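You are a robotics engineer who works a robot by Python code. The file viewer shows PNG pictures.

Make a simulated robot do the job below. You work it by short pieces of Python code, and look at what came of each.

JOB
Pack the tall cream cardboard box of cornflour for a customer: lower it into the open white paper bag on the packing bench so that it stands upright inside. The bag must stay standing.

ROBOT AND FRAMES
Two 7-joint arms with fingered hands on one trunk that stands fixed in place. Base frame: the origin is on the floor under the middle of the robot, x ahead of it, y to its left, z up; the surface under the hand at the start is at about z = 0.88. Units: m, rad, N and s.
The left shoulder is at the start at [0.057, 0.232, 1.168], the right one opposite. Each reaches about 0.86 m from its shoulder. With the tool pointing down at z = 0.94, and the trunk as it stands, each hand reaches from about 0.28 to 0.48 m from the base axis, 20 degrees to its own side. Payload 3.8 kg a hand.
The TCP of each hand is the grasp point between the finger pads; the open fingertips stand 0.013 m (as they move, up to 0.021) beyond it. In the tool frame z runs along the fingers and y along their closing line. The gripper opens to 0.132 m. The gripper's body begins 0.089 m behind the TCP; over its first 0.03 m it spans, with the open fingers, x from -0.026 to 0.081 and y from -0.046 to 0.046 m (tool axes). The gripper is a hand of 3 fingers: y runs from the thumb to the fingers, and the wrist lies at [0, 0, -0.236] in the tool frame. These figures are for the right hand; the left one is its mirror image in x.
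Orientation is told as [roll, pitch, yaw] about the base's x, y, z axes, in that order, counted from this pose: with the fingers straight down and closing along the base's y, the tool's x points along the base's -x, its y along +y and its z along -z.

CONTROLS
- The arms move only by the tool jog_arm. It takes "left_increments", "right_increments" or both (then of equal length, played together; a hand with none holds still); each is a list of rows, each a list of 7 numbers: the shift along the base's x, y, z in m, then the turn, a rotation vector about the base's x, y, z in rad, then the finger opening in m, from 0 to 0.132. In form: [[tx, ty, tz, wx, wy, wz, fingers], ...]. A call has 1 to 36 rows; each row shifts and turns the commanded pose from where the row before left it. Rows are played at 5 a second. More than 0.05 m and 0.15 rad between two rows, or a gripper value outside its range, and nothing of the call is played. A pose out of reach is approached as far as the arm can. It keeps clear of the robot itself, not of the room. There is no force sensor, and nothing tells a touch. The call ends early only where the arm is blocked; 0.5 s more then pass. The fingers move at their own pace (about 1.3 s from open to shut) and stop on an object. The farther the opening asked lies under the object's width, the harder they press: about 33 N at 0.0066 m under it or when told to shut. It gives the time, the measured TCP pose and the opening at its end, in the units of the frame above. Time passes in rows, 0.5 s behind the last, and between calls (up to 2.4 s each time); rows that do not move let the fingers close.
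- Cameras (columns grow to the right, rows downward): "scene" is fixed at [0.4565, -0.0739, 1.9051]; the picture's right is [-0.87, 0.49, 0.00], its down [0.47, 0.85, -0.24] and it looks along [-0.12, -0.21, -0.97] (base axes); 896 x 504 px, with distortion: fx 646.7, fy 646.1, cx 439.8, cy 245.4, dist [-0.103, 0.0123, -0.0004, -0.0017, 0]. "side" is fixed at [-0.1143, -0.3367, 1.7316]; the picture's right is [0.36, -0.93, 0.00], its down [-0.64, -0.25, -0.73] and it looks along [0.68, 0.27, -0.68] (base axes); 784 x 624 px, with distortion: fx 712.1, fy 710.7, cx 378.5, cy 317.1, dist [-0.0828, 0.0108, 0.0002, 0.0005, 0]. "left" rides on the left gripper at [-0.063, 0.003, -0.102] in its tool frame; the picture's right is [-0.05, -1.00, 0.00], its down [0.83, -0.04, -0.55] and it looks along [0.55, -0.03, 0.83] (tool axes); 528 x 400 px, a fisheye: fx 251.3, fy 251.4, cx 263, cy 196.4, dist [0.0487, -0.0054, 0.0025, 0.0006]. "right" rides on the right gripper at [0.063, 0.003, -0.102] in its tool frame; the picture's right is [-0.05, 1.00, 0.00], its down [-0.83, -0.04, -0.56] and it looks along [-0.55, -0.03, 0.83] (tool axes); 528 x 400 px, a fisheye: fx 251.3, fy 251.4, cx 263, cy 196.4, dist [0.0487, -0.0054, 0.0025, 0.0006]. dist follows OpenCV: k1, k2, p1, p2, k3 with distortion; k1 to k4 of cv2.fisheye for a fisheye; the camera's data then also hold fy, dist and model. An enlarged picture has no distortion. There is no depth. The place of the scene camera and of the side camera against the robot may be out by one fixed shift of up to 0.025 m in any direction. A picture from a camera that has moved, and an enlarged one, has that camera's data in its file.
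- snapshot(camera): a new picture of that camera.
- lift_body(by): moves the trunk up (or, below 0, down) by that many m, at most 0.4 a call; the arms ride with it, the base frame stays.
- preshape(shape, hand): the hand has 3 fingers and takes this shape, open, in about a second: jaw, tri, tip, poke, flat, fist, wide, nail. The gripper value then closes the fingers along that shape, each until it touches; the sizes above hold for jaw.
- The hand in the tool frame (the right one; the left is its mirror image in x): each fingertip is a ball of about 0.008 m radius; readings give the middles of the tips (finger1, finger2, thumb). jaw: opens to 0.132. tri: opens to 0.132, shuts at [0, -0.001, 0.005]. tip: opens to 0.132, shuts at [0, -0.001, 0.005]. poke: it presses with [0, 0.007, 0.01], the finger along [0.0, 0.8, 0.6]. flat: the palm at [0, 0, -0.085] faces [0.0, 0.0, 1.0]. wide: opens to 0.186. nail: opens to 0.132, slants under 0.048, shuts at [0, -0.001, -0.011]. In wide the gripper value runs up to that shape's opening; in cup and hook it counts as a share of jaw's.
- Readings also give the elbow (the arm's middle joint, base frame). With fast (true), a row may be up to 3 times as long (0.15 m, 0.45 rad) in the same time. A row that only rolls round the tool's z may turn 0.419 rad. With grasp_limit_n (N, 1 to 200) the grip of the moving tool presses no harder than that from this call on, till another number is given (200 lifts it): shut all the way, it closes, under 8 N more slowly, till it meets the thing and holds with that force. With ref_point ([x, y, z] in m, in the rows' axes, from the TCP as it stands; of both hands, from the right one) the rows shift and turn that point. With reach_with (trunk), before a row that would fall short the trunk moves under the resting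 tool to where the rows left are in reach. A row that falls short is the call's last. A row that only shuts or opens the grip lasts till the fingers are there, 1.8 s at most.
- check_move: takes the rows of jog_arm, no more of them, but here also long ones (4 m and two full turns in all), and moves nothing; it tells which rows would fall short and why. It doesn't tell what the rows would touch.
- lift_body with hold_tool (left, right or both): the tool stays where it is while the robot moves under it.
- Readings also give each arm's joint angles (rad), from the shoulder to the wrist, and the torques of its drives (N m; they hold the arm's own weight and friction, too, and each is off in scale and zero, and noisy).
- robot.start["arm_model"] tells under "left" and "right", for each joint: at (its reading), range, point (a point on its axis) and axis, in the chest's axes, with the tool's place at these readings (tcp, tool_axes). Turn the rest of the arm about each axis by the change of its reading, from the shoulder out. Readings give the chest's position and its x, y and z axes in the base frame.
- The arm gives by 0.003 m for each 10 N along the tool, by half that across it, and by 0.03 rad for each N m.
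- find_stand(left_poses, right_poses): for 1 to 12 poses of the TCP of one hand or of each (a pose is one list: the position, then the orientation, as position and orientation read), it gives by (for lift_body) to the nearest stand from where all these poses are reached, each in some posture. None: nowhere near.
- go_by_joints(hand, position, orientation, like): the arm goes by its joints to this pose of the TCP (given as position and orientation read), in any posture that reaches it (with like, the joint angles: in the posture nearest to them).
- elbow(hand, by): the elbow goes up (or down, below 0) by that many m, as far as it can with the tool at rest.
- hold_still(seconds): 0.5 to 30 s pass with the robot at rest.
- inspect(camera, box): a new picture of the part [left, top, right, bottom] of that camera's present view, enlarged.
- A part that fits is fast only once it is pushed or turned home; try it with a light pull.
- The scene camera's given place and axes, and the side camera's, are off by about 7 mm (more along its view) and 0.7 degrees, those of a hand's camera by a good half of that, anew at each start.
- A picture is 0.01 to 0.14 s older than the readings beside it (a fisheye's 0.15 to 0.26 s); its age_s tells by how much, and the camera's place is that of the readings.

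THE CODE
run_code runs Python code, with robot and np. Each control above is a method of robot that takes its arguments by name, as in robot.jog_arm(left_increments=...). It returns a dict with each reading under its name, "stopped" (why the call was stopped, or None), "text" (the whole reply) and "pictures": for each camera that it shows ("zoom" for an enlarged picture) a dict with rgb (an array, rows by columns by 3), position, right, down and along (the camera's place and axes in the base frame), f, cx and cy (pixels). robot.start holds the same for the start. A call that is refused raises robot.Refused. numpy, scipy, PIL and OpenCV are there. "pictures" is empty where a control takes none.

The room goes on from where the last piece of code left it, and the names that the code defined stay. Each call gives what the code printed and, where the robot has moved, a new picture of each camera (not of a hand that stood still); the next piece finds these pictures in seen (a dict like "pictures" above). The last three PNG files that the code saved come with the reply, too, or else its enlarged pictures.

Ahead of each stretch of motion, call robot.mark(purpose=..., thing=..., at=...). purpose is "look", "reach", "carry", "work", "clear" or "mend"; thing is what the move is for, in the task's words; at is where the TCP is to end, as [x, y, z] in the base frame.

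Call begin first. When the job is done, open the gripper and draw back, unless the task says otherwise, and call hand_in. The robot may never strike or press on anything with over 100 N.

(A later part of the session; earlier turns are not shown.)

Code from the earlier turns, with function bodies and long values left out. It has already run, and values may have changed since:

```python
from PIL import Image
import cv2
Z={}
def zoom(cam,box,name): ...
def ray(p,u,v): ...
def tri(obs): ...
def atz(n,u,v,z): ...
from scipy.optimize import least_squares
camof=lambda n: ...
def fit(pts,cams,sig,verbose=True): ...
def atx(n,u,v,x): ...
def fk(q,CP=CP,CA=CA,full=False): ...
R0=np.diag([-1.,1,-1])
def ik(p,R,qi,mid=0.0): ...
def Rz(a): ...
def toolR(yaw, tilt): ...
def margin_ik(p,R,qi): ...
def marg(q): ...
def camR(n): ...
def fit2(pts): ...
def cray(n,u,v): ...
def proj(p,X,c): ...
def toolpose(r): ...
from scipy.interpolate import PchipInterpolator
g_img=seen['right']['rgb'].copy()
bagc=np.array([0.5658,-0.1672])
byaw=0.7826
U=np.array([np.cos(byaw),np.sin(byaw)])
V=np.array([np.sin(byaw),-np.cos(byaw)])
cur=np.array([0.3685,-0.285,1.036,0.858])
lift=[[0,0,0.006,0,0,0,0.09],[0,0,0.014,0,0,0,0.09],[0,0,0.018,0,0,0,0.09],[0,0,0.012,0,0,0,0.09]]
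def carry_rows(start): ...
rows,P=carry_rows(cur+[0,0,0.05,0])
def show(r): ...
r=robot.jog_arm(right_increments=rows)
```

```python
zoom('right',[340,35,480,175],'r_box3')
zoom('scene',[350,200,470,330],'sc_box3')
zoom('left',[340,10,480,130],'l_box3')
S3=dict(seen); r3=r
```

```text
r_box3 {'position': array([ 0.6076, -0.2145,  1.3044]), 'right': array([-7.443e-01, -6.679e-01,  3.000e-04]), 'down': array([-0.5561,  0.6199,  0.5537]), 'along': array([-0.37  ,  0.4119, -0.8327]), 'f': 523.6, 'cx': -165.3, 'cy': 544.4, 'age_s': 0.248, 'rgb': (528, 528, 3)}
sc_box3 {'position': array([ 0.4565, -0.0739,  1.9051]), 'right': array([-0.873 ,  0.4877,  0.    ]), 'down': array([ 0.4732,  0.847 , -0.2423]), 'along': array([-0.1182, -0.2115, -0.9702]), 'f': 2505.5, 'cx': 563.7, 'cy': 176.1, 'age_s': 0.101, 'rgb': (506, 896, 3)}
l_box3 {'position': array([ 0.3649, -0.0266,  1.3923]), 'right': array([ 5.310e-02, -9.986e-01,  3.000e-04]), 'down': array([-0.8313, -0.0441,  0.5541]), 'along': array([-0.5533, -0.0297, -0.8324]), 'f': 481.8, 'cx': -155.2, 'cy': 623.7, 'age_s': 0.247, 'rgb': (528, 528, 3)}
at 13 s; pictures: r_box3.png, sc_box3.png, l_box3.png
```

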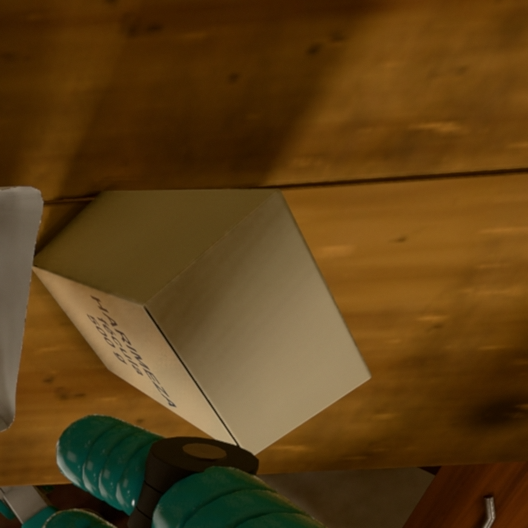

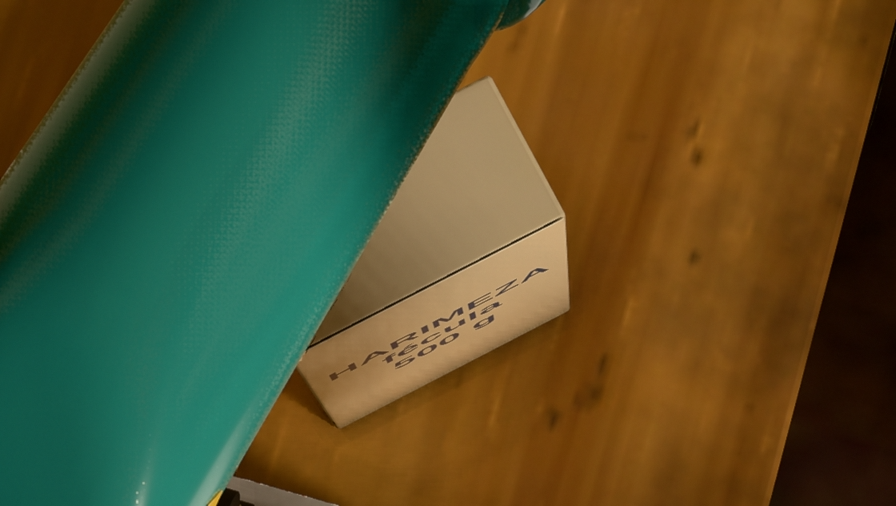

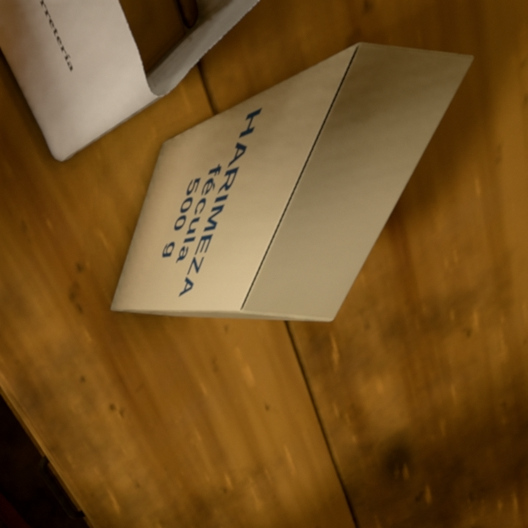

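```python
def corners(cx,cy,yaw,L=0.108,W=0.0583,H=0.1666,z0=0.8826):
    e1=np.array([np.cos(yaw),np.sin(yaw),0]);e2=np.array([-np.sin(yaw),np.cos(yaw),0]);P={}
    for k,(s1,s2) in dict(A=(-1,-1),B=(-1,1),C=(1,1),D=(1,-1)).items():
        q=np.array([cx,cy,z0])+e1*s1*L/2+e2*s2*W/2;P[k+'b']=q;P[k]=q+[0,0,H]
    return P
def fitbox(obs,x0,**kw):
    def res(x):
        P=corners(*x,**kw);return np.concatenate([np.cross(P[k]-cray(n,u,v)[0],cray(n,u,v)[1]) for k,n,u,v in obs])
    s=least_squares(res,x0);return s.x,np.linalg.norm(s.fun.reshape(-1,3),axis=1).round(4)
obs3=[('A','sc_box3',491,76),('B','sc_box3',566,215),('Bb','sc_box3',570,310),('Cb','sc_box3',341,430),
('A','l_box3',333,321),('B','l_box3',241,310),('C','l_box3',357,43),('D','l_box3',474,55),('Bb','l_box3',110,310),('Cb','l_box3',163,142),
('A','r_box3',371,377),('C','r_box3',144,305),('D','r_box3',280,189),('Cb','r_box3',32,265),('Db','r_box3',106,190)]
for c in ('sc','l','r',''):
    print(c,fitbox([o for o in obs3 if o[1].startswith(c)],[0.4,-0.28,0]))
def catz(n,u,v,z):
    o,d=cray(n,u,v);return (o+d*(z-o[2])/d[2])
B4=[catz('r_o',u,v,1.025) for u,v in [(410,245),(90,267),(128,452),(388,438)]];print(np.round(B4,4),np.mean(B4,0))
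# finger joints in the tool frame from the hand camera
def tooljoint(pic,r,u,v,x):
    Z['r_tmp']=pic;o,d=cray('r_tmp',u,v);p,R=toolpose(r);o=R.T@(o-p);d=R.T@d;return (o+d*(x-o[0])/d[0]).round(4)
print('open',[tooljoint(robot.start['pictures']['right'],robot.start,*a) for a in [(99,238,0.011),(110,194,0.009),(464,201,0.0225),(431,157,0.021)]])
print('0.089',[tooljoint(S3['right'],r3,*a) for a in [(88,243,0.011),(138,192,0.009),(467,203,0.0225),(420,156,0.021)]])
Image.fromarray(np.vstack([cv2.resize(a[120:320],None,fx=2,fy=2,interpolation=cv2.INTER_CUBIC) for a in (robot.start['pictures']['right']['rgb'],g_img,S3['right']['rgb'])])).save('fingers.png')
```

```text
sc (array([ 0.42571717, -0.29525627, -0.0185697 ]), array([0.0003, 0.0007, 0.0008, 0.0009]))
l (array([ 0.42573498, -0.2949127 , -0.01710792]), array([0.0006, 0.0013, 0.0001, 0.0002, 0.0007, 0.0006]))
r (array([ 0.42156839, -0.29607344, -0.02550291]), array([0.0012, 0.0007, 0.0007, 0.0015, 0.0011]))
 (array([ 0.42450396, -0.29532486, -0.02598669]), array([0.0013, 0.0016, 0.0017, 0.0006, 0.0013, 0.0023, 0.0013, 0.0017,
       0.0008, 0.0012, 0.0011, 0.0021, 0.002 , 0.0044, 0.0034]))
[[ 0.5409 -0.2693  1.025 ]
 [ 0.6664 -0.1433  1.025 ]
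 [ 0.5892 -0.0629  1.025 ]
 [ 0.4602 -0.1928  1.025 ]] [ 0.56417704 -0.1670924   1.025     ]
open [array([ 0.011 , -0.0539, -0.0463]), array([ 0.009 , -0.0672, -0.0166]), array([ 0.0225,  0.0555, -0.0498]), array([ 0.021 ,  0.0637, -0.0188])]
0.089 [array([ 0.011 , -0.0573, -0.051 ]), array([ 0.009 , -0.0534, -0.0197]), array([ 0.0225,  0.0499, -0.054 ]), array([ 0.021 ,  0.053 , -0.0229])]
at 13 s; pictures: fingers.png
```

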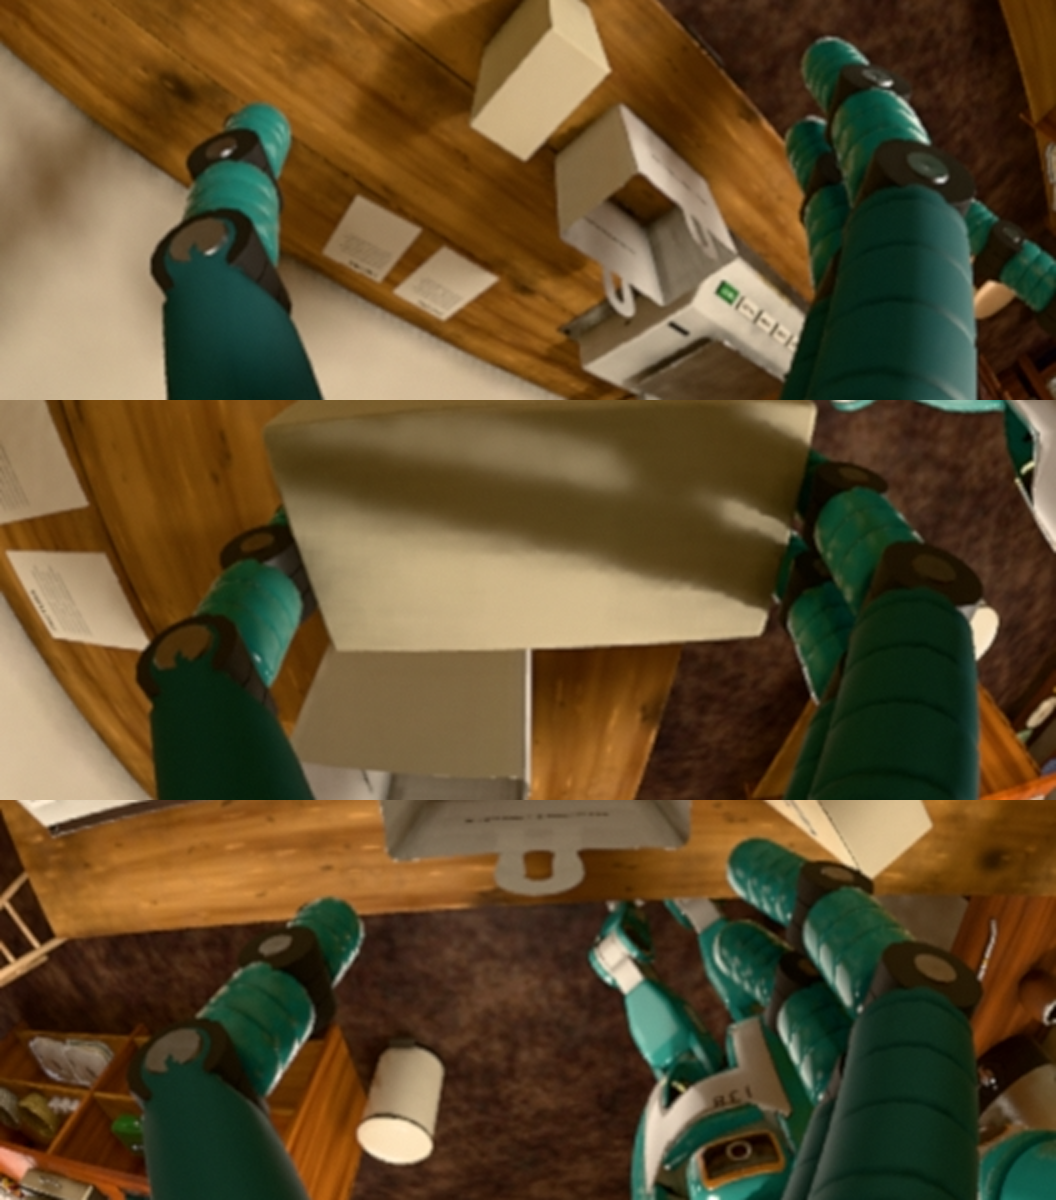

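```python
def path(T,W):
    t=np.arange(T[-1]+1);P=PchipInterpolator(T,np.array(W,float),axis=0)(t);d=np.diff(P[:,:4],axis=0)
    return [[*map(float,x[:3]),0,0,float(x[3]),float(g)] for x,g in zip(d,P[1:,4])],P
cur=P[-1].copy() if len(P[-1])==4 else cur
print(cur)
gy=np.pi-0.02;G=np.array([0.4238,-0.2955,1.022])
rows2,P2=path([0,2,5,8,10,12,14],[[*cur,0.09],[0.545,-0.186,1.198,cur[3]+0.13,0.10],[0.475,-0.249,1.170,cur[3]+0.47,0.10],[0.430,-0.290,1.122,gy-0.04,0.10],[*G[:2],1.078,gy,0.10],[*G[:2],1.040,gy,0.10],[*G,gy,0.10]])
for x in rows2:x[6]=0.10
print(P2.round(3))
bagc=np.array([0.565,-0.167]);fy=byaw+np.pi
def ab(a,b):return bagc+a*U+b*V
a0=(G[:2]-bagc)@U;b0=(G[:2]-bagc)@V;print(a0,b0)
rows3,P3=path([0,2,6,10,13,16,19,22],[[*G,gy,0],[*G[:2],1.040,gy,0],[*G[:2],1.110,gy+0.18,0],[*ab(a0+0.006,b0*0.5),1.172,gy+0.52,0],[*ab(-0.160,0),1.193,fy-0.06,0],[*ab(-0.100,0),1.195,fy,0],[*ab(-0.035,0),1.195,fy,0],[*ab(-0.003,0),1.188,fy,0]])
print(P3.round(3))
print(robot.check_move(right_increments=rows2+rows3)['text'])
big=[list(np.sum(rows2,0)[:6])+[0.1],list(np.sum(rows3[:10],0)[:6])+[0.1],list(np.sum(rows3[10:],0)[:6])+[0.1],[0,0,-0.166,0,0,0,0.1]]
print(robot.check_move(right_increments=big)['text'])
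```

```text
[ 0.5658     -0.1672      1.203       2.35339633]
[[ 0.566 -0.167  1.203  2.353  0.09 ]
 [ 0.558 -0.175  1.201  2.41   0.097]
 [ 0.545 -0.186  1.198  2.483  0.1  ]
 [ 0.525 -0.204  1.192  2.586  0.1  ]
 [ 0.498 -0.228  1.182  2.71   0.1  ]
 [ 0.475 -0.249  1.17   2.823  0.1  ]
 [ 0.456 -0.266  1.156  2.927  0.1  ]
 [ 0.44  -0.281  1.14   3.023  0.1  ]
 [ 0.43  -0.29   1.122  3.082  0.1  ]
 [ 0.426 -0.294  1.1    3.109  0.1  ]
 [ 0.424 -0.296  1.078  3.122  0.1  ]
 [ 0.424 -0.296  1.057  3.122  0.1  ]
 [ 0.424 -0.296  1.04   3.122  0.1  ]
 [ 0.424 -0.296  1.029  3.122  0.1  ]
 [ 0.424 -0.296  1.022  3.122  0.1  ]]
-0.19073108048781096 -0.008446593156542625
[[ 0.424 -0.296  1.022  3.122  0.   ]
 [ 0.424 -0.296  1.03   3.122  0.   ]
 [ 0.424 -0.296  1.04   3.122  0.   ]
 [ 0.424 -0.296  1.054  3.139  0.   ]
 [ 0.424 -0.296  1.073  3.182  0.   ]
 [ 0.424 -0.296  1.092  3.24   0.   ]
 [ 0.424 -0.296  1.11   3.302  0.   ]
 [ 0.424 -0.295  1.127  3.373  0.   ]
 [ 0.426 -0.295  1.144  3.462  0.   ]
 [ 0.428 -0.295  1.16   3.555  0.   ]
 [ 0.431 -0.294  1.172  3.642  0.   ]
 [ 0.436 -0.292  1.181  3.727  0.   ]
 [ 0.443 -0.287  1.189  3.81   0.   ]
 [ 0.452 -0.28   1.193  3.864  0.   ]
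 [ 0.463 -0.269  1.194  3.894  0.   ]
 [ 0.479 -0.253  1.195  3.916  0.   ]
 [ 0.494 -0.238  1.195  3.924  0.   ]
 [ 0.51  -0.221  1.195  3.924  0.   ]
 [ 0.527 -0.205  1.195  3.924  0.   ]
 [ 0.54  -0.192  1.195  3.924  0.   ]
 [ 0.55  -0.182  1.194  3.924  0.   ]
 [ 0.558 -0.174  1.191  3.924  0.   ]
 [ 0.563 -0.169  1.188  3.924  0.   ]]
every row is in reach
right fingertips at the last pose, as now bent (base frame): [[0.609, -0.198, 1.183], [0.592, -0.215, 1.183], [0.525, -0.131, 1.184]]
every row is in reach
right fingertips at the last pose, as now bent (base frame): [[0.609, -0.198, 1.017], [0.592, -0.215, 1.017], [0.525, -0.131, 1.018]]
at 13 s; pictures: scene, side
```

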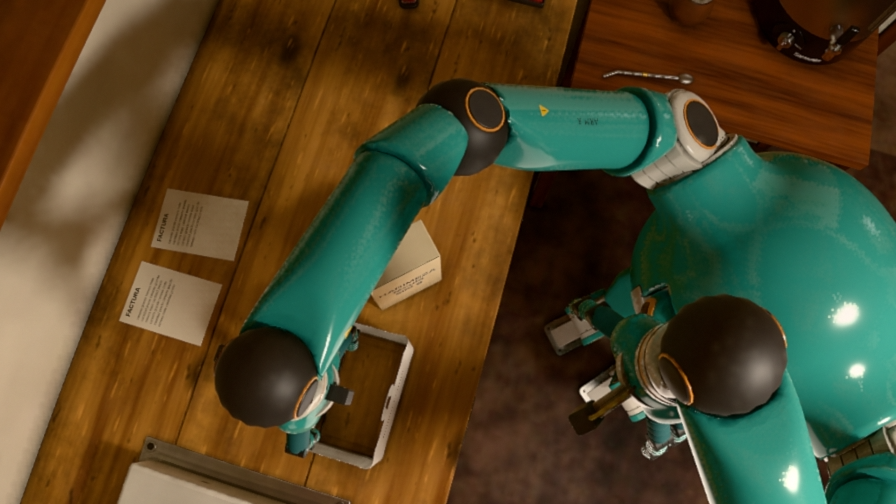

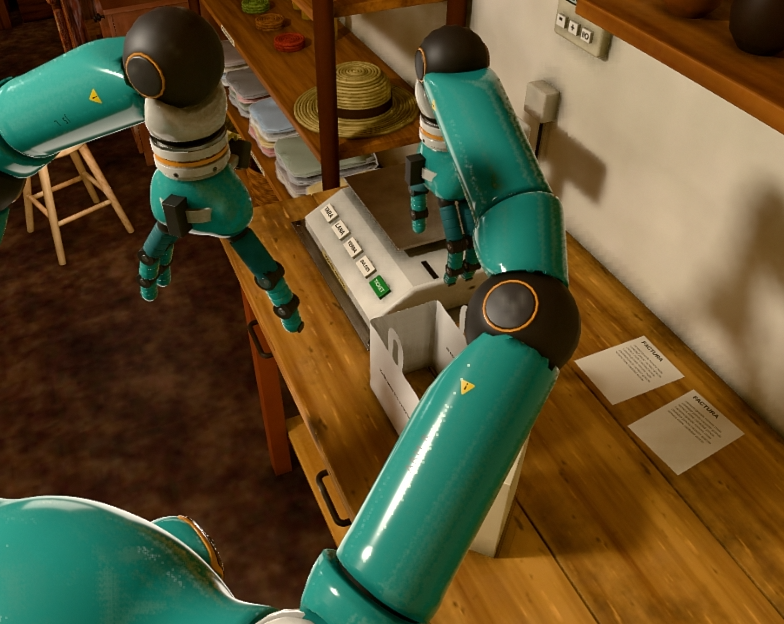

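```python
robot.mark(purpose="mend",thing="tall cream cardboard box of cornflour",at=[float(x) for x in G])
r=robot.jog_arm(right_increments=rows2+[[0,0,0,0,0,0,0.10],[0,0,0,0,0,0,0.0]],grasp_limit_n=200);show(r)
zoom('side',[380,350,570,570],'sd_g2')
zoom('scene',[330,170,490,320],'sc_g2')
```

```text
None
t: 18.7
right_position: [0.4217, -0.2949, 1.0206]
right_orientation: [0.001, 0.0, 3.122]
right_width: 0.0533
right_shape: jaw
right_fingertips: [[0.0121, 0.0384, 0.0051], [-0.0122, 0.0376, 0.0054], [0.0, -0.0306, 0.0039]]
right_joint angles: [2.07, 1.571, -1.566, 2.021, -1.237, 1.511, -0.691]
right_joint torques: [10.5, 0.85, 6.27, -1.5, -0.1, 0.03, 0.08]
right_elbow: [0.2065, -0.5026, 1.2638]
right joints allow a turn about the tool's z of: [3.665, -2.269]
trunk travel left (down, up): [-0.439, 0.043]
chest position: [0.0165, 0.0001, 1.1452]
chest axes: [[0.9542, 0.0, -0.2993], [0.0, 1.0, 0.0], [0.2993, 0.0, 0.9542]]
sd_g2 {'position': array([-0.1143, -0.3367,  1.7316]), 'right': array([ 0.3642, -0.9313,  0.    ]), 'down': array([-0.6356, -0.2485, -0.7309]), 'along': array([ 0.6807,  0.2662, -0.6825]), 'f': 1996.8, 'cx': 117.1, 'cy': -92.5, 'age_s': 0.09, 'rgb': (630, 784, 3)}
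sc_g2 {'position': array([ 0.4565, -0.0739,  1.9051]), 'right': array([-0.873 ,  0.4877,  0.    ]), 'down': array([ 0.4732,  0.847 , -0.2423]), 'along': array([-0.1182, -0.2115, -0.9702]), 'f': 2169.7, 'cx': 548.4, 'cy': 253.9, 'age_s': 0.104, 'rgb': (506, 896, 3)}
at 19 s; pictures: scene, right, side, sd_g2.png, sc_g2.png
```

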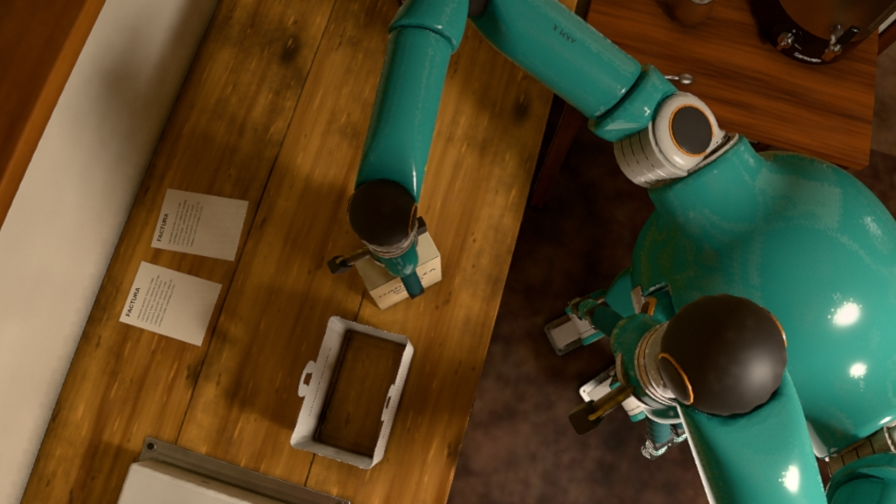

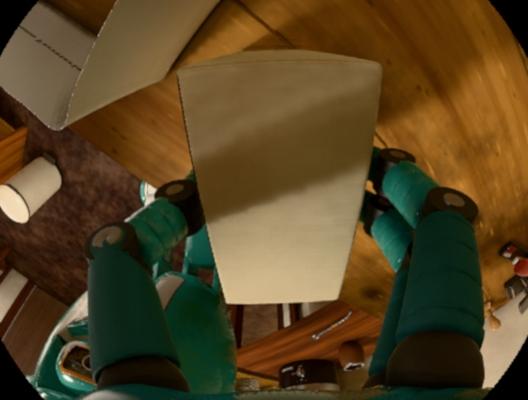

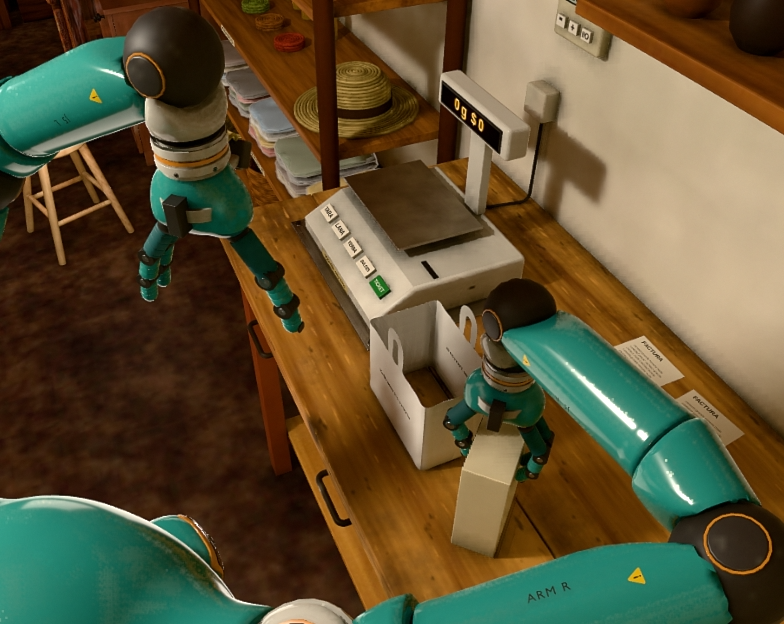

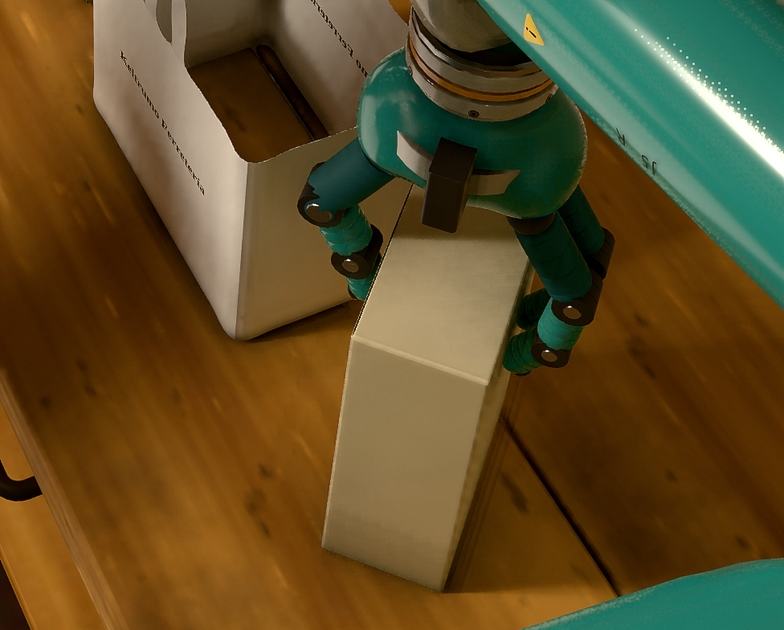

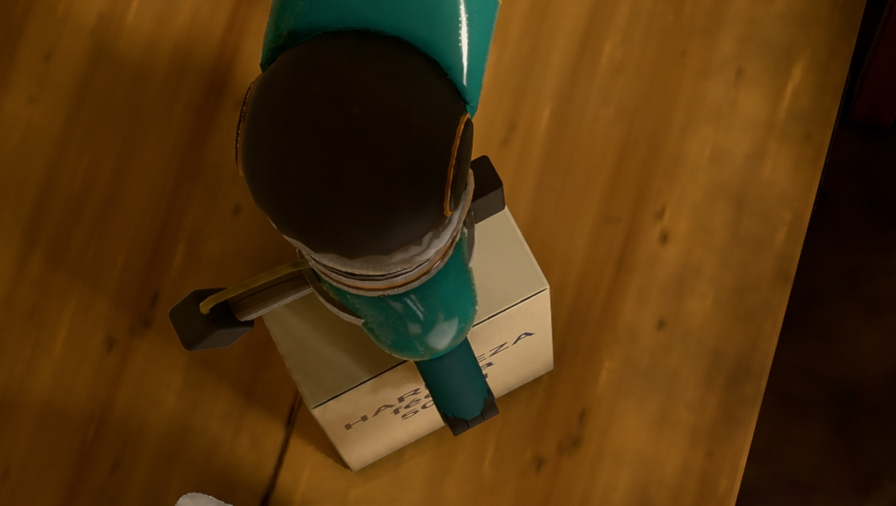

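```python
g2=seen['right']['rgb'].copy()
rows3,P3=path([0,2,5,9,12,14],[[*G,gy,0],[*G[:2],1.040,gy,0],[*G[:2],1.098,gy+0.16,0],[*ab(a0+0.004,b0*0.5),1.166,gy+0.56,0],[*ab(-0.178,-0.001),1.189,fy-0.05,0],[*ab(-0.168,0),1.193,fy,0]])
print(np.abs(np.array(rows3)).max(0))
robot.mark(purpose="carry",thing="tall cream cardboard box of cornflour",at=[0.563,-0.169,1.022])
r=robot.jog_arm(right_increments=rows3);show(r)
```

```text
[0.00415296 0.00368011 0.02122858 0.         0.         0.11123432
 0.        ]
None
t: 22.0
right_position: [0.4461, -0.2844, 1.1922]
right_orientation: [0.004, 0.003, -2.36]
right_width: 0.053
right_shape: jaw
right_fingertips: [[0.0119, 0.0381, 0.0057], [-0.0122, 0.0376, 0.0054], [0.0, -0.0306, 0.0039]]
right_joint angles: [2.283, 1.407, -1.374, 1.62, -1.089, 1.93, -1.557]
right_joint torques: [13.49, 0.12, 6.84, -2.67, -0.09, 0.09, -0.02]
right_elbow: [0.2356, -0.4624, 1.3117]
right joints allow a turn about the tool's z of: [4.712, -1.396]
trunk travel left (down, up): [-0.439, 0.043]
chest position: [0.0155, -0.0001, 1.1441]
chest axes: [[0.9548, 0.0, -0.2974], [0.0, 1.0, 0.0002], [0.2974, -0.0002, 0.9548]]
at 22 s; pictures: scene, right, side
```

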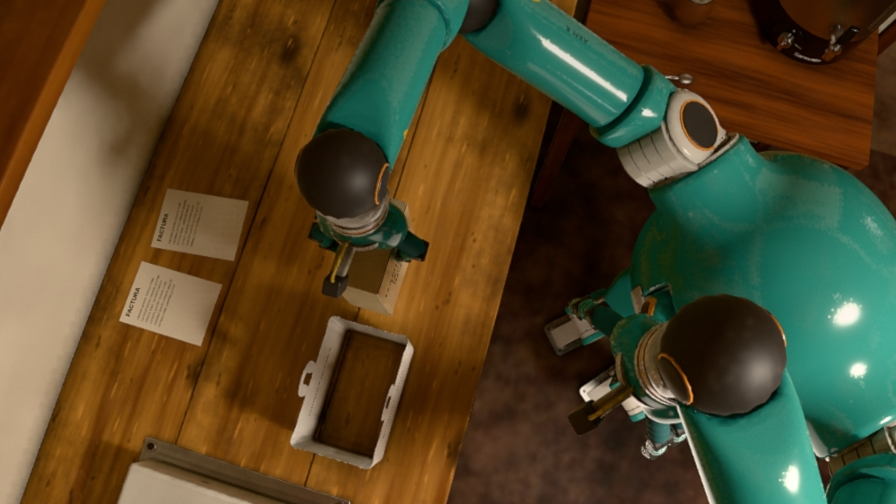

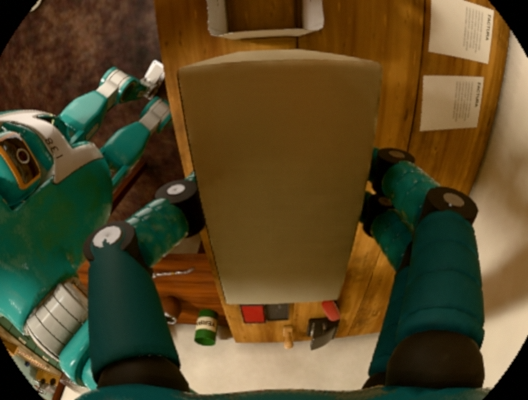

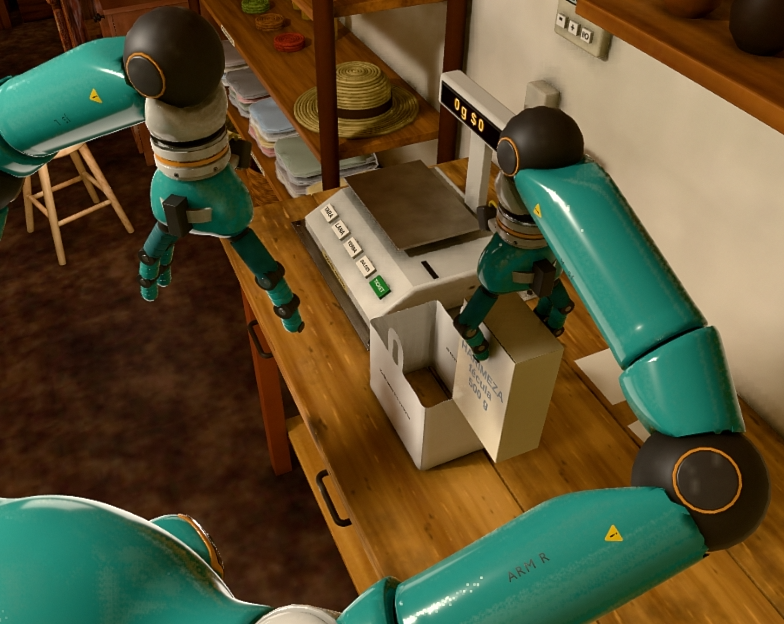

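```python
zoom('side',[430,270,600,480],'sd_c')
zoom('scene',[290,190,450,340],'sc_c')
p,R=toolpose(r)
# predicted box from the grasp
pg,Rg=np.array([0.4217,-0.2949,1.0206]),Rz(3.122)@R0
Pg=corners(0.4238,-0.2985,-0.02)
BT={k:Rg.T@(v-pg) for k,v in Pg.items()}
def overlay(n,c,r,name):
    p,R=toolpose(r);im=Z[n]['rgb'].copy()
    for k,v in BT.items():
        u=proj(Z[n],p+R@v,c)[0];cv2.circle(im,tuple(int(round(x)) for x in u),3,(255,0,0) if k.endswith('b') else (0,255,255),-1)
    Image.fromarray(im).save(name)
overlay('sd_c','sd',r,'sd_c.png');overlay('sc_c','sc',r,'sc_c.png')
print({k:v.round(4) for k,v in BT.items()})
print([tooljoint(seen['right'],r,*a) for a in [(107,237,0.011),(174,190,0.009),(455,200,0.0225),(396,154,0.021)]])
```

```text
sd_c {'position': array([-0.1143, -0.3367,  1.7316]), 'right': array([ 0.3642, -0.9313,  0.    ]), 'down': array([-0.6356, -0.2485, -0.7309]), 'along': array([ 0.6807,  0.2662, -0.6825]), 'f': 2108.0, 'cx': -16.2, 'cy': 140.7, 'age_s': 0.118, 'rgb': (630, 784, 3)}
sc_c {'position': array([ 0.4565, -0.0739,  1.9051]), 'right': array([-0.873 ,  0.4877,  0.    ]), 'down': array([ 0.4732,  0.847 , -0.2423]), 'along': array([-0.1182, -0.2115, -0.9702]), 'f': 2163.2, 'cx': 682.9, 'cy': 186.5, 'age_s': 0.099, 'rgb': (506, 896, 3)}
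{'Ab': array([-0.0518,  0.0327,  0.138 ]), 'A': array([-0.0518,  0.0327, -0.0286]), 'Bb': array([-0.0518, -0.0256,  0.138 ]), 'B': array([-0.0518, -0.0256, -0.0286]), 'Cb': array([ 0.0562, -0.0256,  0.138 ]), 'C': array([ 0.0562, -0.0256, -0.0286]), 'Db': array([0.0562, 0.0327, 0.138 ]), 'D': array([ 0.0562,  0.0327, -0.0286])}
[array([ 0.011 , -0.0484, -0.0505]), array([ 0.009 , -0.035 , -0.0224]), array([ 0.0225,  0.0485, -0.0546]), array([ 0.021 ,  0.0453, -0.024 ])]
at 22 s; pictures: sd_c.png, sc_c.png
```

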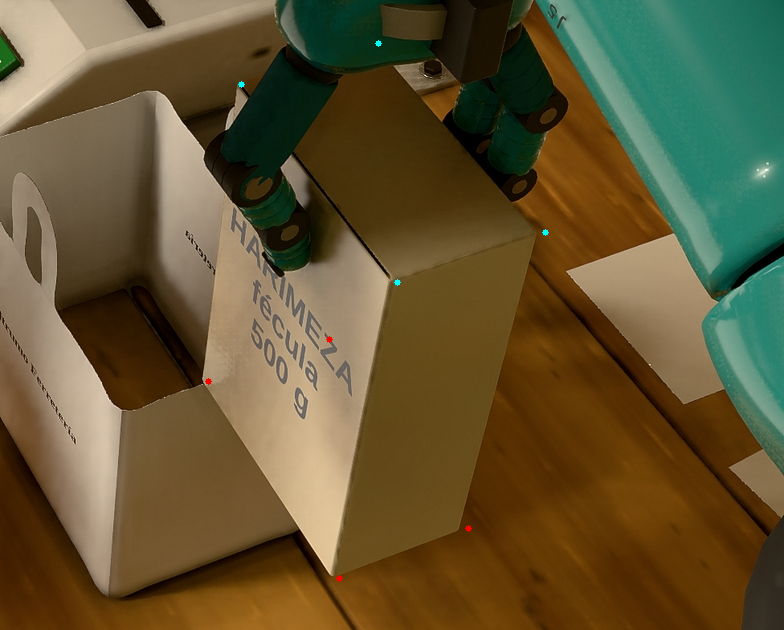

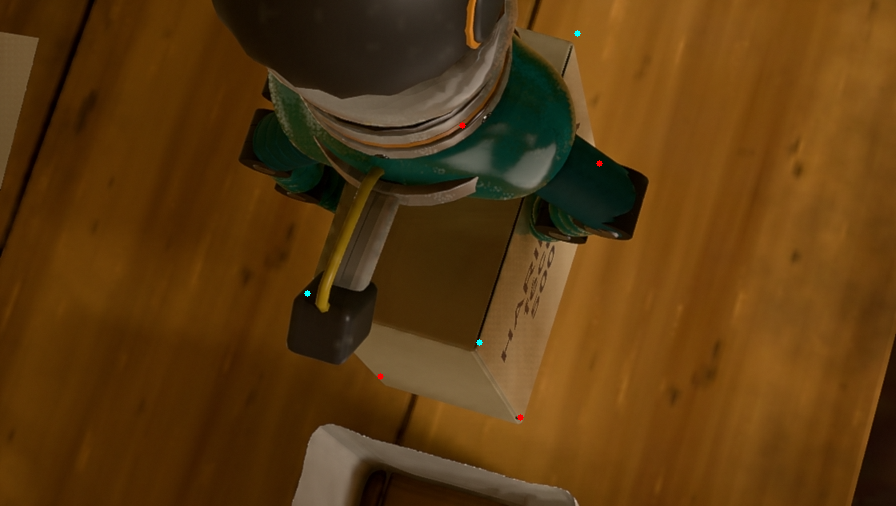

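```python
c=P3[-1]
rows4,P4=path([0,2,5,8,10,12,15,17],[[*c[:4],0],[*ab(-0.140,0),1.194,fy,0],[*ab(-0.072,-0.0005),1.194,fy,0],[*ab(-0.018,-0.001),1.190,fy,0],[*ab(-0.006,-0.001),1.176,fy,0],[*ab(-0.005,-0.001),1.150,fy,0],[*ab(-0.005,-0.001),1.102,fy,0],[*ab(-0.005,-0.001),1.082,fy,0]])
r=robot.jog_arm(right_increments=rows4);show(r)
zoom('scene',[260,300,450,490],'sc_i')
zoom('side',[340,240,540,480],'sd_i')
```

```text
None
t: 25.9
right_position: [0.56, -0.1717, 1.0833]
right_orientation: [0.002, 0.001, -2.36]
right_width: 0.053
right_shape: jaw
right_fingertips: [[0.0119, 0.0381, 0.0057], [-0.0122, 0.0376, 0.0054], [0.0, -0.0306, 0.0039]]
right_joint angles: [2.152, 0.977, -1.527, 1.307, -1.194, 1.649, -1.569]
right_joint torques: [18.44, 3.63, 7.28, -2.3, 0.01, -0.1, 0.04]
right_elbow: [0.3289, -0.3609, 1.2832]
right joints allow a turn about the tool's z of: [4.887, -1.396]
trunk travel left (down, up): [-0.439, 0.043]
chest position: [0.0139, 0.0005, 1.1462]
chest axes: [[0.956, 0.0, -0.2935], [0.0, 1.0, 0.0001], [0.2935, -0.0001, 0.956]]
sc_i {'position': array([ 0.4565, -0.0739,  1.9051]), 'right': array([-0.873 ,  0.4877,  0.    ]), 'down': array([ 0.4732,  0.847 , -0.2423]), 'along': array([-0.1182, -0.2115, -0.9702]), 'f': 1669.6, 'cx': 671.4, 'cy': -141.3, 'age_s': 0.112, 'rgb': (506, 896, 3)}
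sd_i {'position': array([-0.1143, -0.3367,  1.7316]), 'right': array([ 0.3642, -0.9313,  0.    ]), 'down': array([-0.6356, -0.2485, -0.7309]), 'along': array([ 0.6807,  0.2662, -0.6825]), 'f': 1851.7, 'cx': 230.5, 'cy': 201.8, 'age_s': 0.098, 'rgb': (630, 784, 3)}
at 26 s; pictures: scene, right, side, sc_i.png, sd_i.png
```

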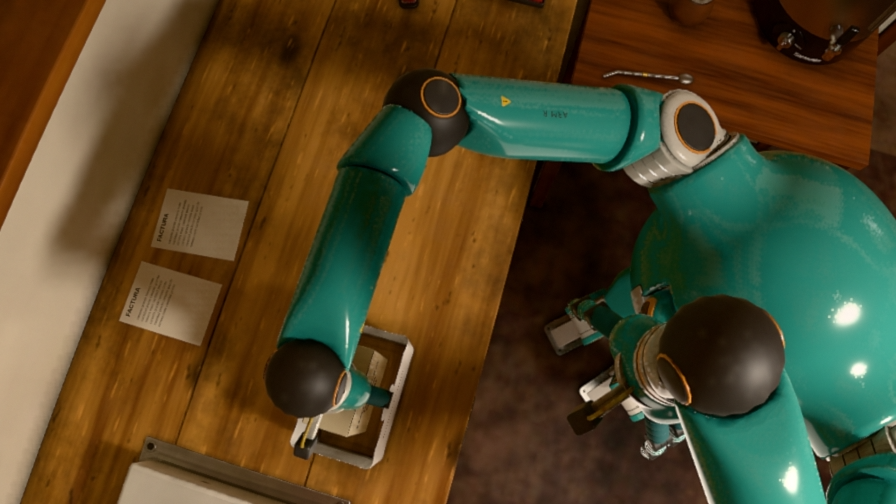

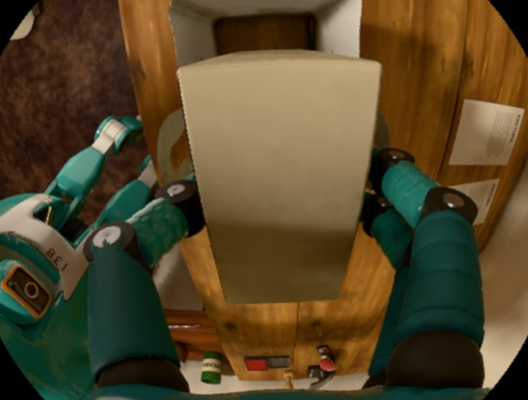

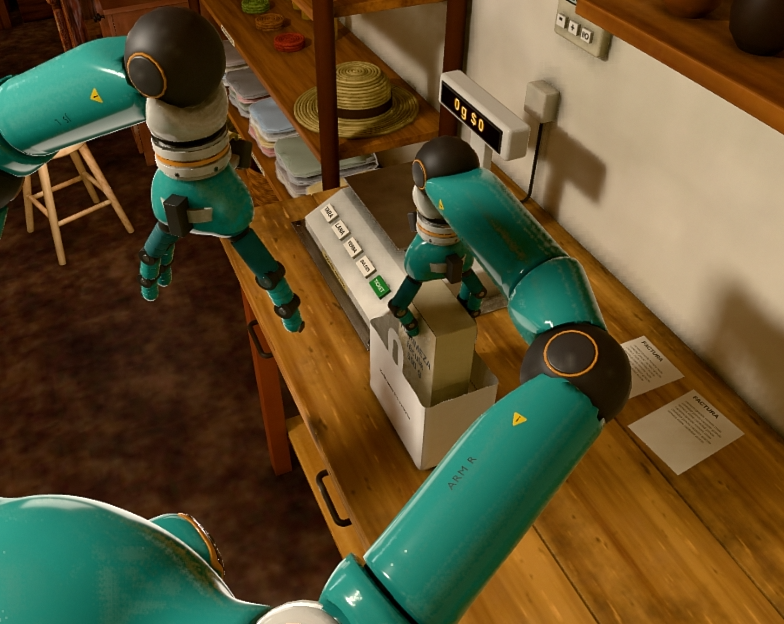

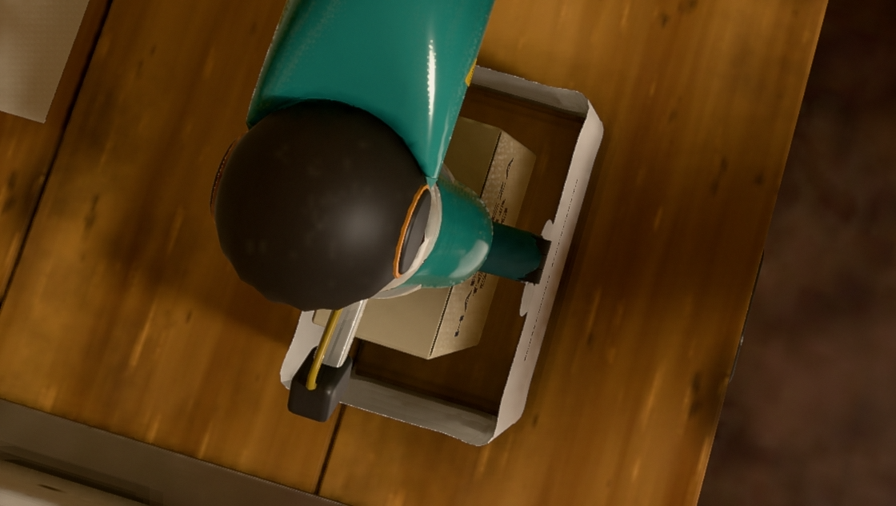

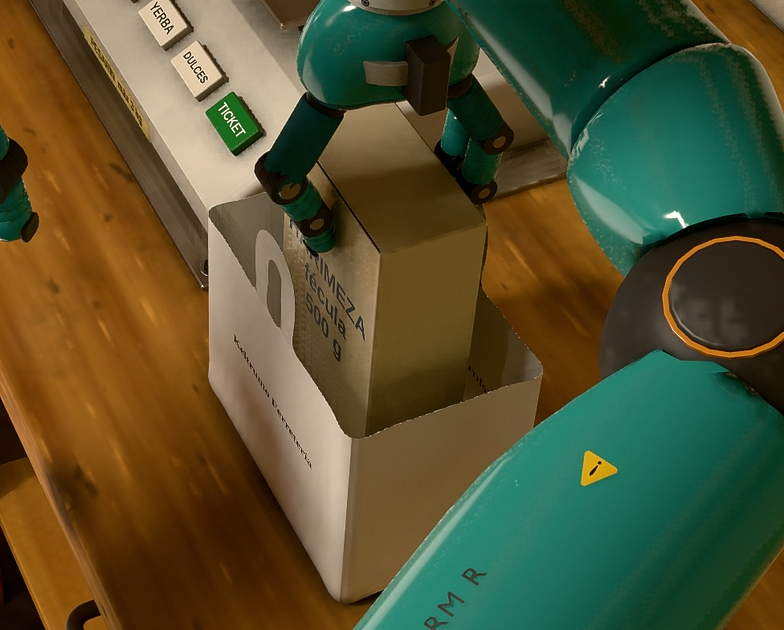

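```python
c=P4[-1]
rows5,P5=path([0,2,4,6,8],[[*c[:4],0],[*ab(-0.005,-0.0028),1.064,fy,0],[*ab(-0.005,-0.003),1.042,fy,0],[*ab(-0.005,-0.003),1.026,fy,0],[*ab(-0.005,-0.003),1.0195,fy,0]])
r=robot.jog_arm(right_increments=rows5);show(r)
zoom('scene',[260,300,450,490],'sc_j')
zoom('side',[340,260,540,490],'sd_j')
```

```text
None
t: 27.9
right_position: [0.5603, -0.1679, 1.0224]
right_orientation: [0.004, 0.003, -2.36]
right_width: 0.053
right_shape: jaw
right_fingertips: [[0.0119, 0.0381, 0.0057], [-0.0122, 0.0376, 0.0054], [-0.0008, -0.0311, 0.0031]]
right_joint angles: [2.056, 0.981, -1.541, 1.395, -1.251, 1.536, -1.522]
right_joint torques: [14.7, 2.62, 5.11, -1.26, 0.05, -0.16, -0.03]
right_elbow: [0.3403, -0.367, 1.2601]
right joints allow a turn about the tool's z of: [4.887, -1.396]
trunk travel left (down, up): [-0.439, 0.043]
chest position: [0.0135, 0.0006, 1.1461]
chest axes: [[0.9563, 0.0, -0.2925], [0.0, 1.0, 0.0], [0.2925, 0.0, 0.9563]]
sc_j {'position': array([ 0.4565, -0.0739,  1.9051]), 'right': array([-0.873 ,  0.4877,  0.    ]), 'down': array([ 0.4732,  0.847 , -0.2423]), 'along': array([-0.1182, -0.2115, -0.9702]), 'f': 1669.6, 'cx': 671.4, 'cy': -141.3, 'age_s': 0.102, 'rgb': (506, 896, 3)}
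sd_j {'position': array([-0.1143, -0.3367,  1.7316]), 'right': array([ 0.3642, -0.9313,  0.    ]), 'down': array([-0.6356, -0.2485, -0.7309]), 'along': array([ 0.6807,  0.2662, -0.6825]), 'f': 1930.8, 'cx': 223.5, 'cy': 155.8, 'age_s': 0.088, 'rgb': (630, 784, 3)}
at 28 s; pictures: scene, right, side, sc_j.png, sd_j.png
```

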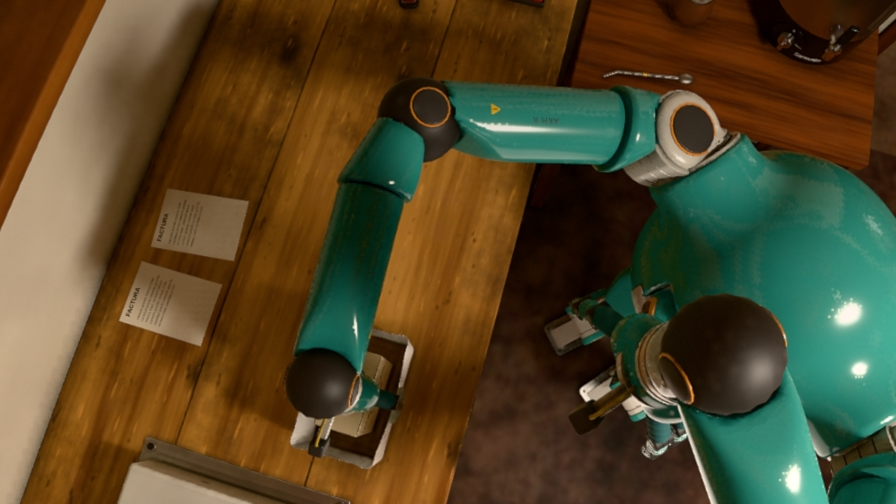

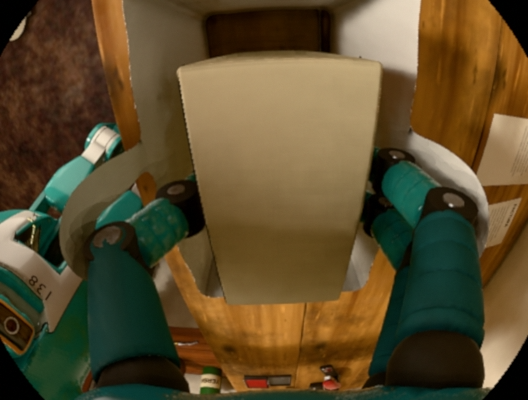

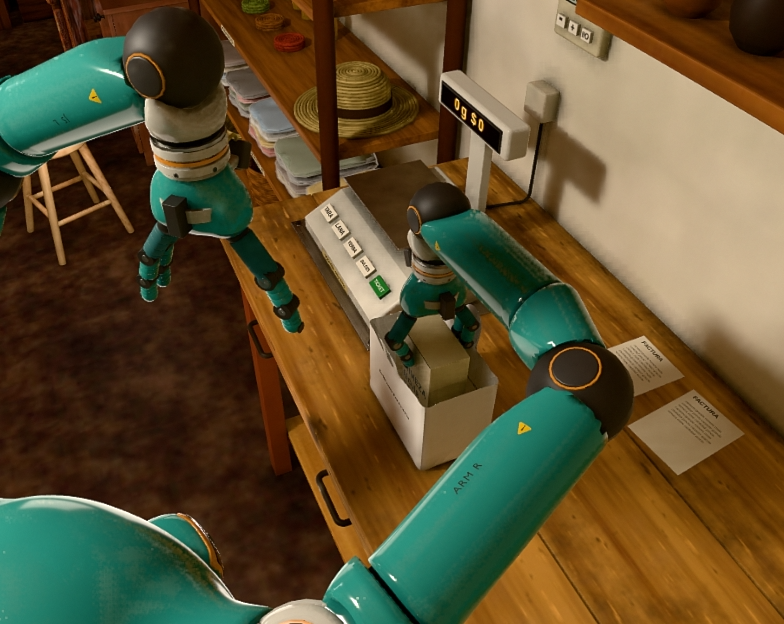

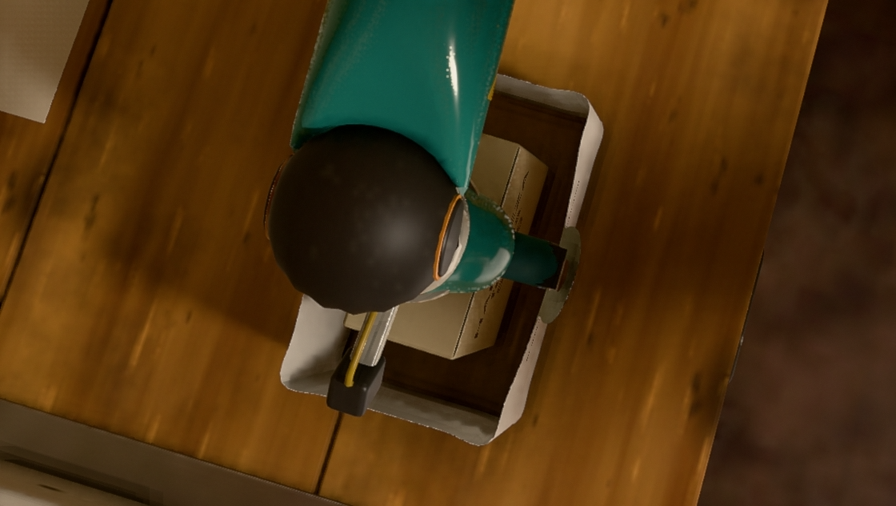

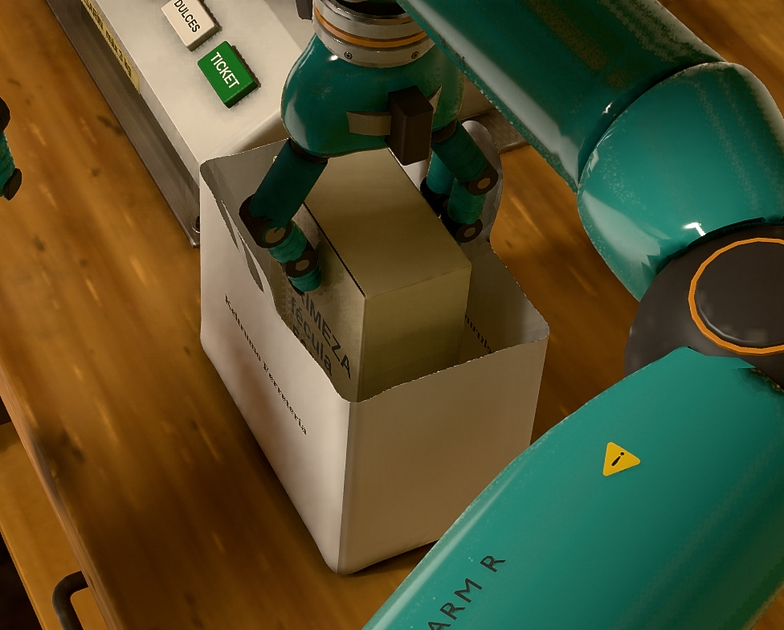

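```python
c=P5[-1]
rows6,P6=path([0,2,4,7,9,12,15],[[*c[:4],0.07],[*ab(-0.005,0),1.032,fy,0.07],[*ab(-0.005,0),1.062,fy,0.07],[*ab(-0.005,0),1.118,fy,0.07],[*ab(-0.020,0),1.152,fy,0.095],[*ab(-0.095,0),1.182,fy,0.132],[*ab(-0.150,0),1.190,fy,0.132]])
for x in rows6:x[6]=round(min(x[6],0.132),4)
rows6=[[0,0,0,0,0,0,0.07],[0,0,0,0,0,0,0.07]]+rows6
print([x[6] for x in rows6])
robot.mark(purpose="clear",thing="tall cream cardboard box of cornflour",at=[float(x) for x in P6[-1,:3]])
r=robot.jog_arm(right_increments=rows6);show(r)
zoom('scene',[260,300,450,490],'sc_k')
zoom('side',[340,270,540,490],'sd_k')
```

```text
[0.07, 0.07, 0.07, 0.07, 0.07, 0.07, 0.07, 0.07, 0.07, 0.0794, 0.095, 0.1101, 0.1252, 0.132, 0.132, 0.132, 0.132]
None
t: 32.4
right_position: [0.4612, -0.2715, 1.19]
right_orientation: [0.004, 0.003, -2.36]
right_width: 0.131
right_shape: jaw
right_fingertips: [[0.0119, 0.0745, 0.005], [-0.0123, 0.0745, 0.0045], [0.0008, -0.0763, 0.0039]]
right_joint angles: [2.358, 1.36, -1.473, 1.571, -1.073, 1.89, -1.574]
right_joint torques: [11.17, -0.58, 5.59, -1.83, 0.08, 0.06, 0.07]
right_elbow: [0.2438, -0.4489, 1.3191]
right joints allow a turn about the tool's z of: [4.712, -1.396]
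trunk travel left (down, up): [-0.439, 0.043]
chest position: [0.0159, -0.0001, 1.1408]
chest axes: [[0.952, 0.0001, -0.3059], [0.0, 1.0, 0.0001], [0.3059, -0.0001, 0.952]]
sc_k {'position': array([ 0.4565, -0.0739,  1.9051]), 'right': array([-0.873 ,  0.4877,  0.    ]), 'down': array([ 0.4732,  0.847 , -0.2423]), 'along': array([-0.1182, -0.2115, -0.9702]), 'f': 1669.6, 'cx': 671.4, 'cy': -141.3, 'age_s': 0.101, 'rgb': (506, 896, 3)}
sd_k {'position': array([-0.1143, -0.3367,  1.7316]), 'right': array([ 0.3642, -0.9313,  0.    ]), 'down': array([-0.6356, -0.2485, -0.7309]), 'along': array([ 0.6807,  0.2662, -0.6825]), 'f': 2018.7, 'cx': 215.8, 'cy': 134.3, 'age_s': 0.086, 'rgb': (630, 784, 3)}
at 32 s; pictures: scene, right, side, sc_k.png, sd_k.png
```

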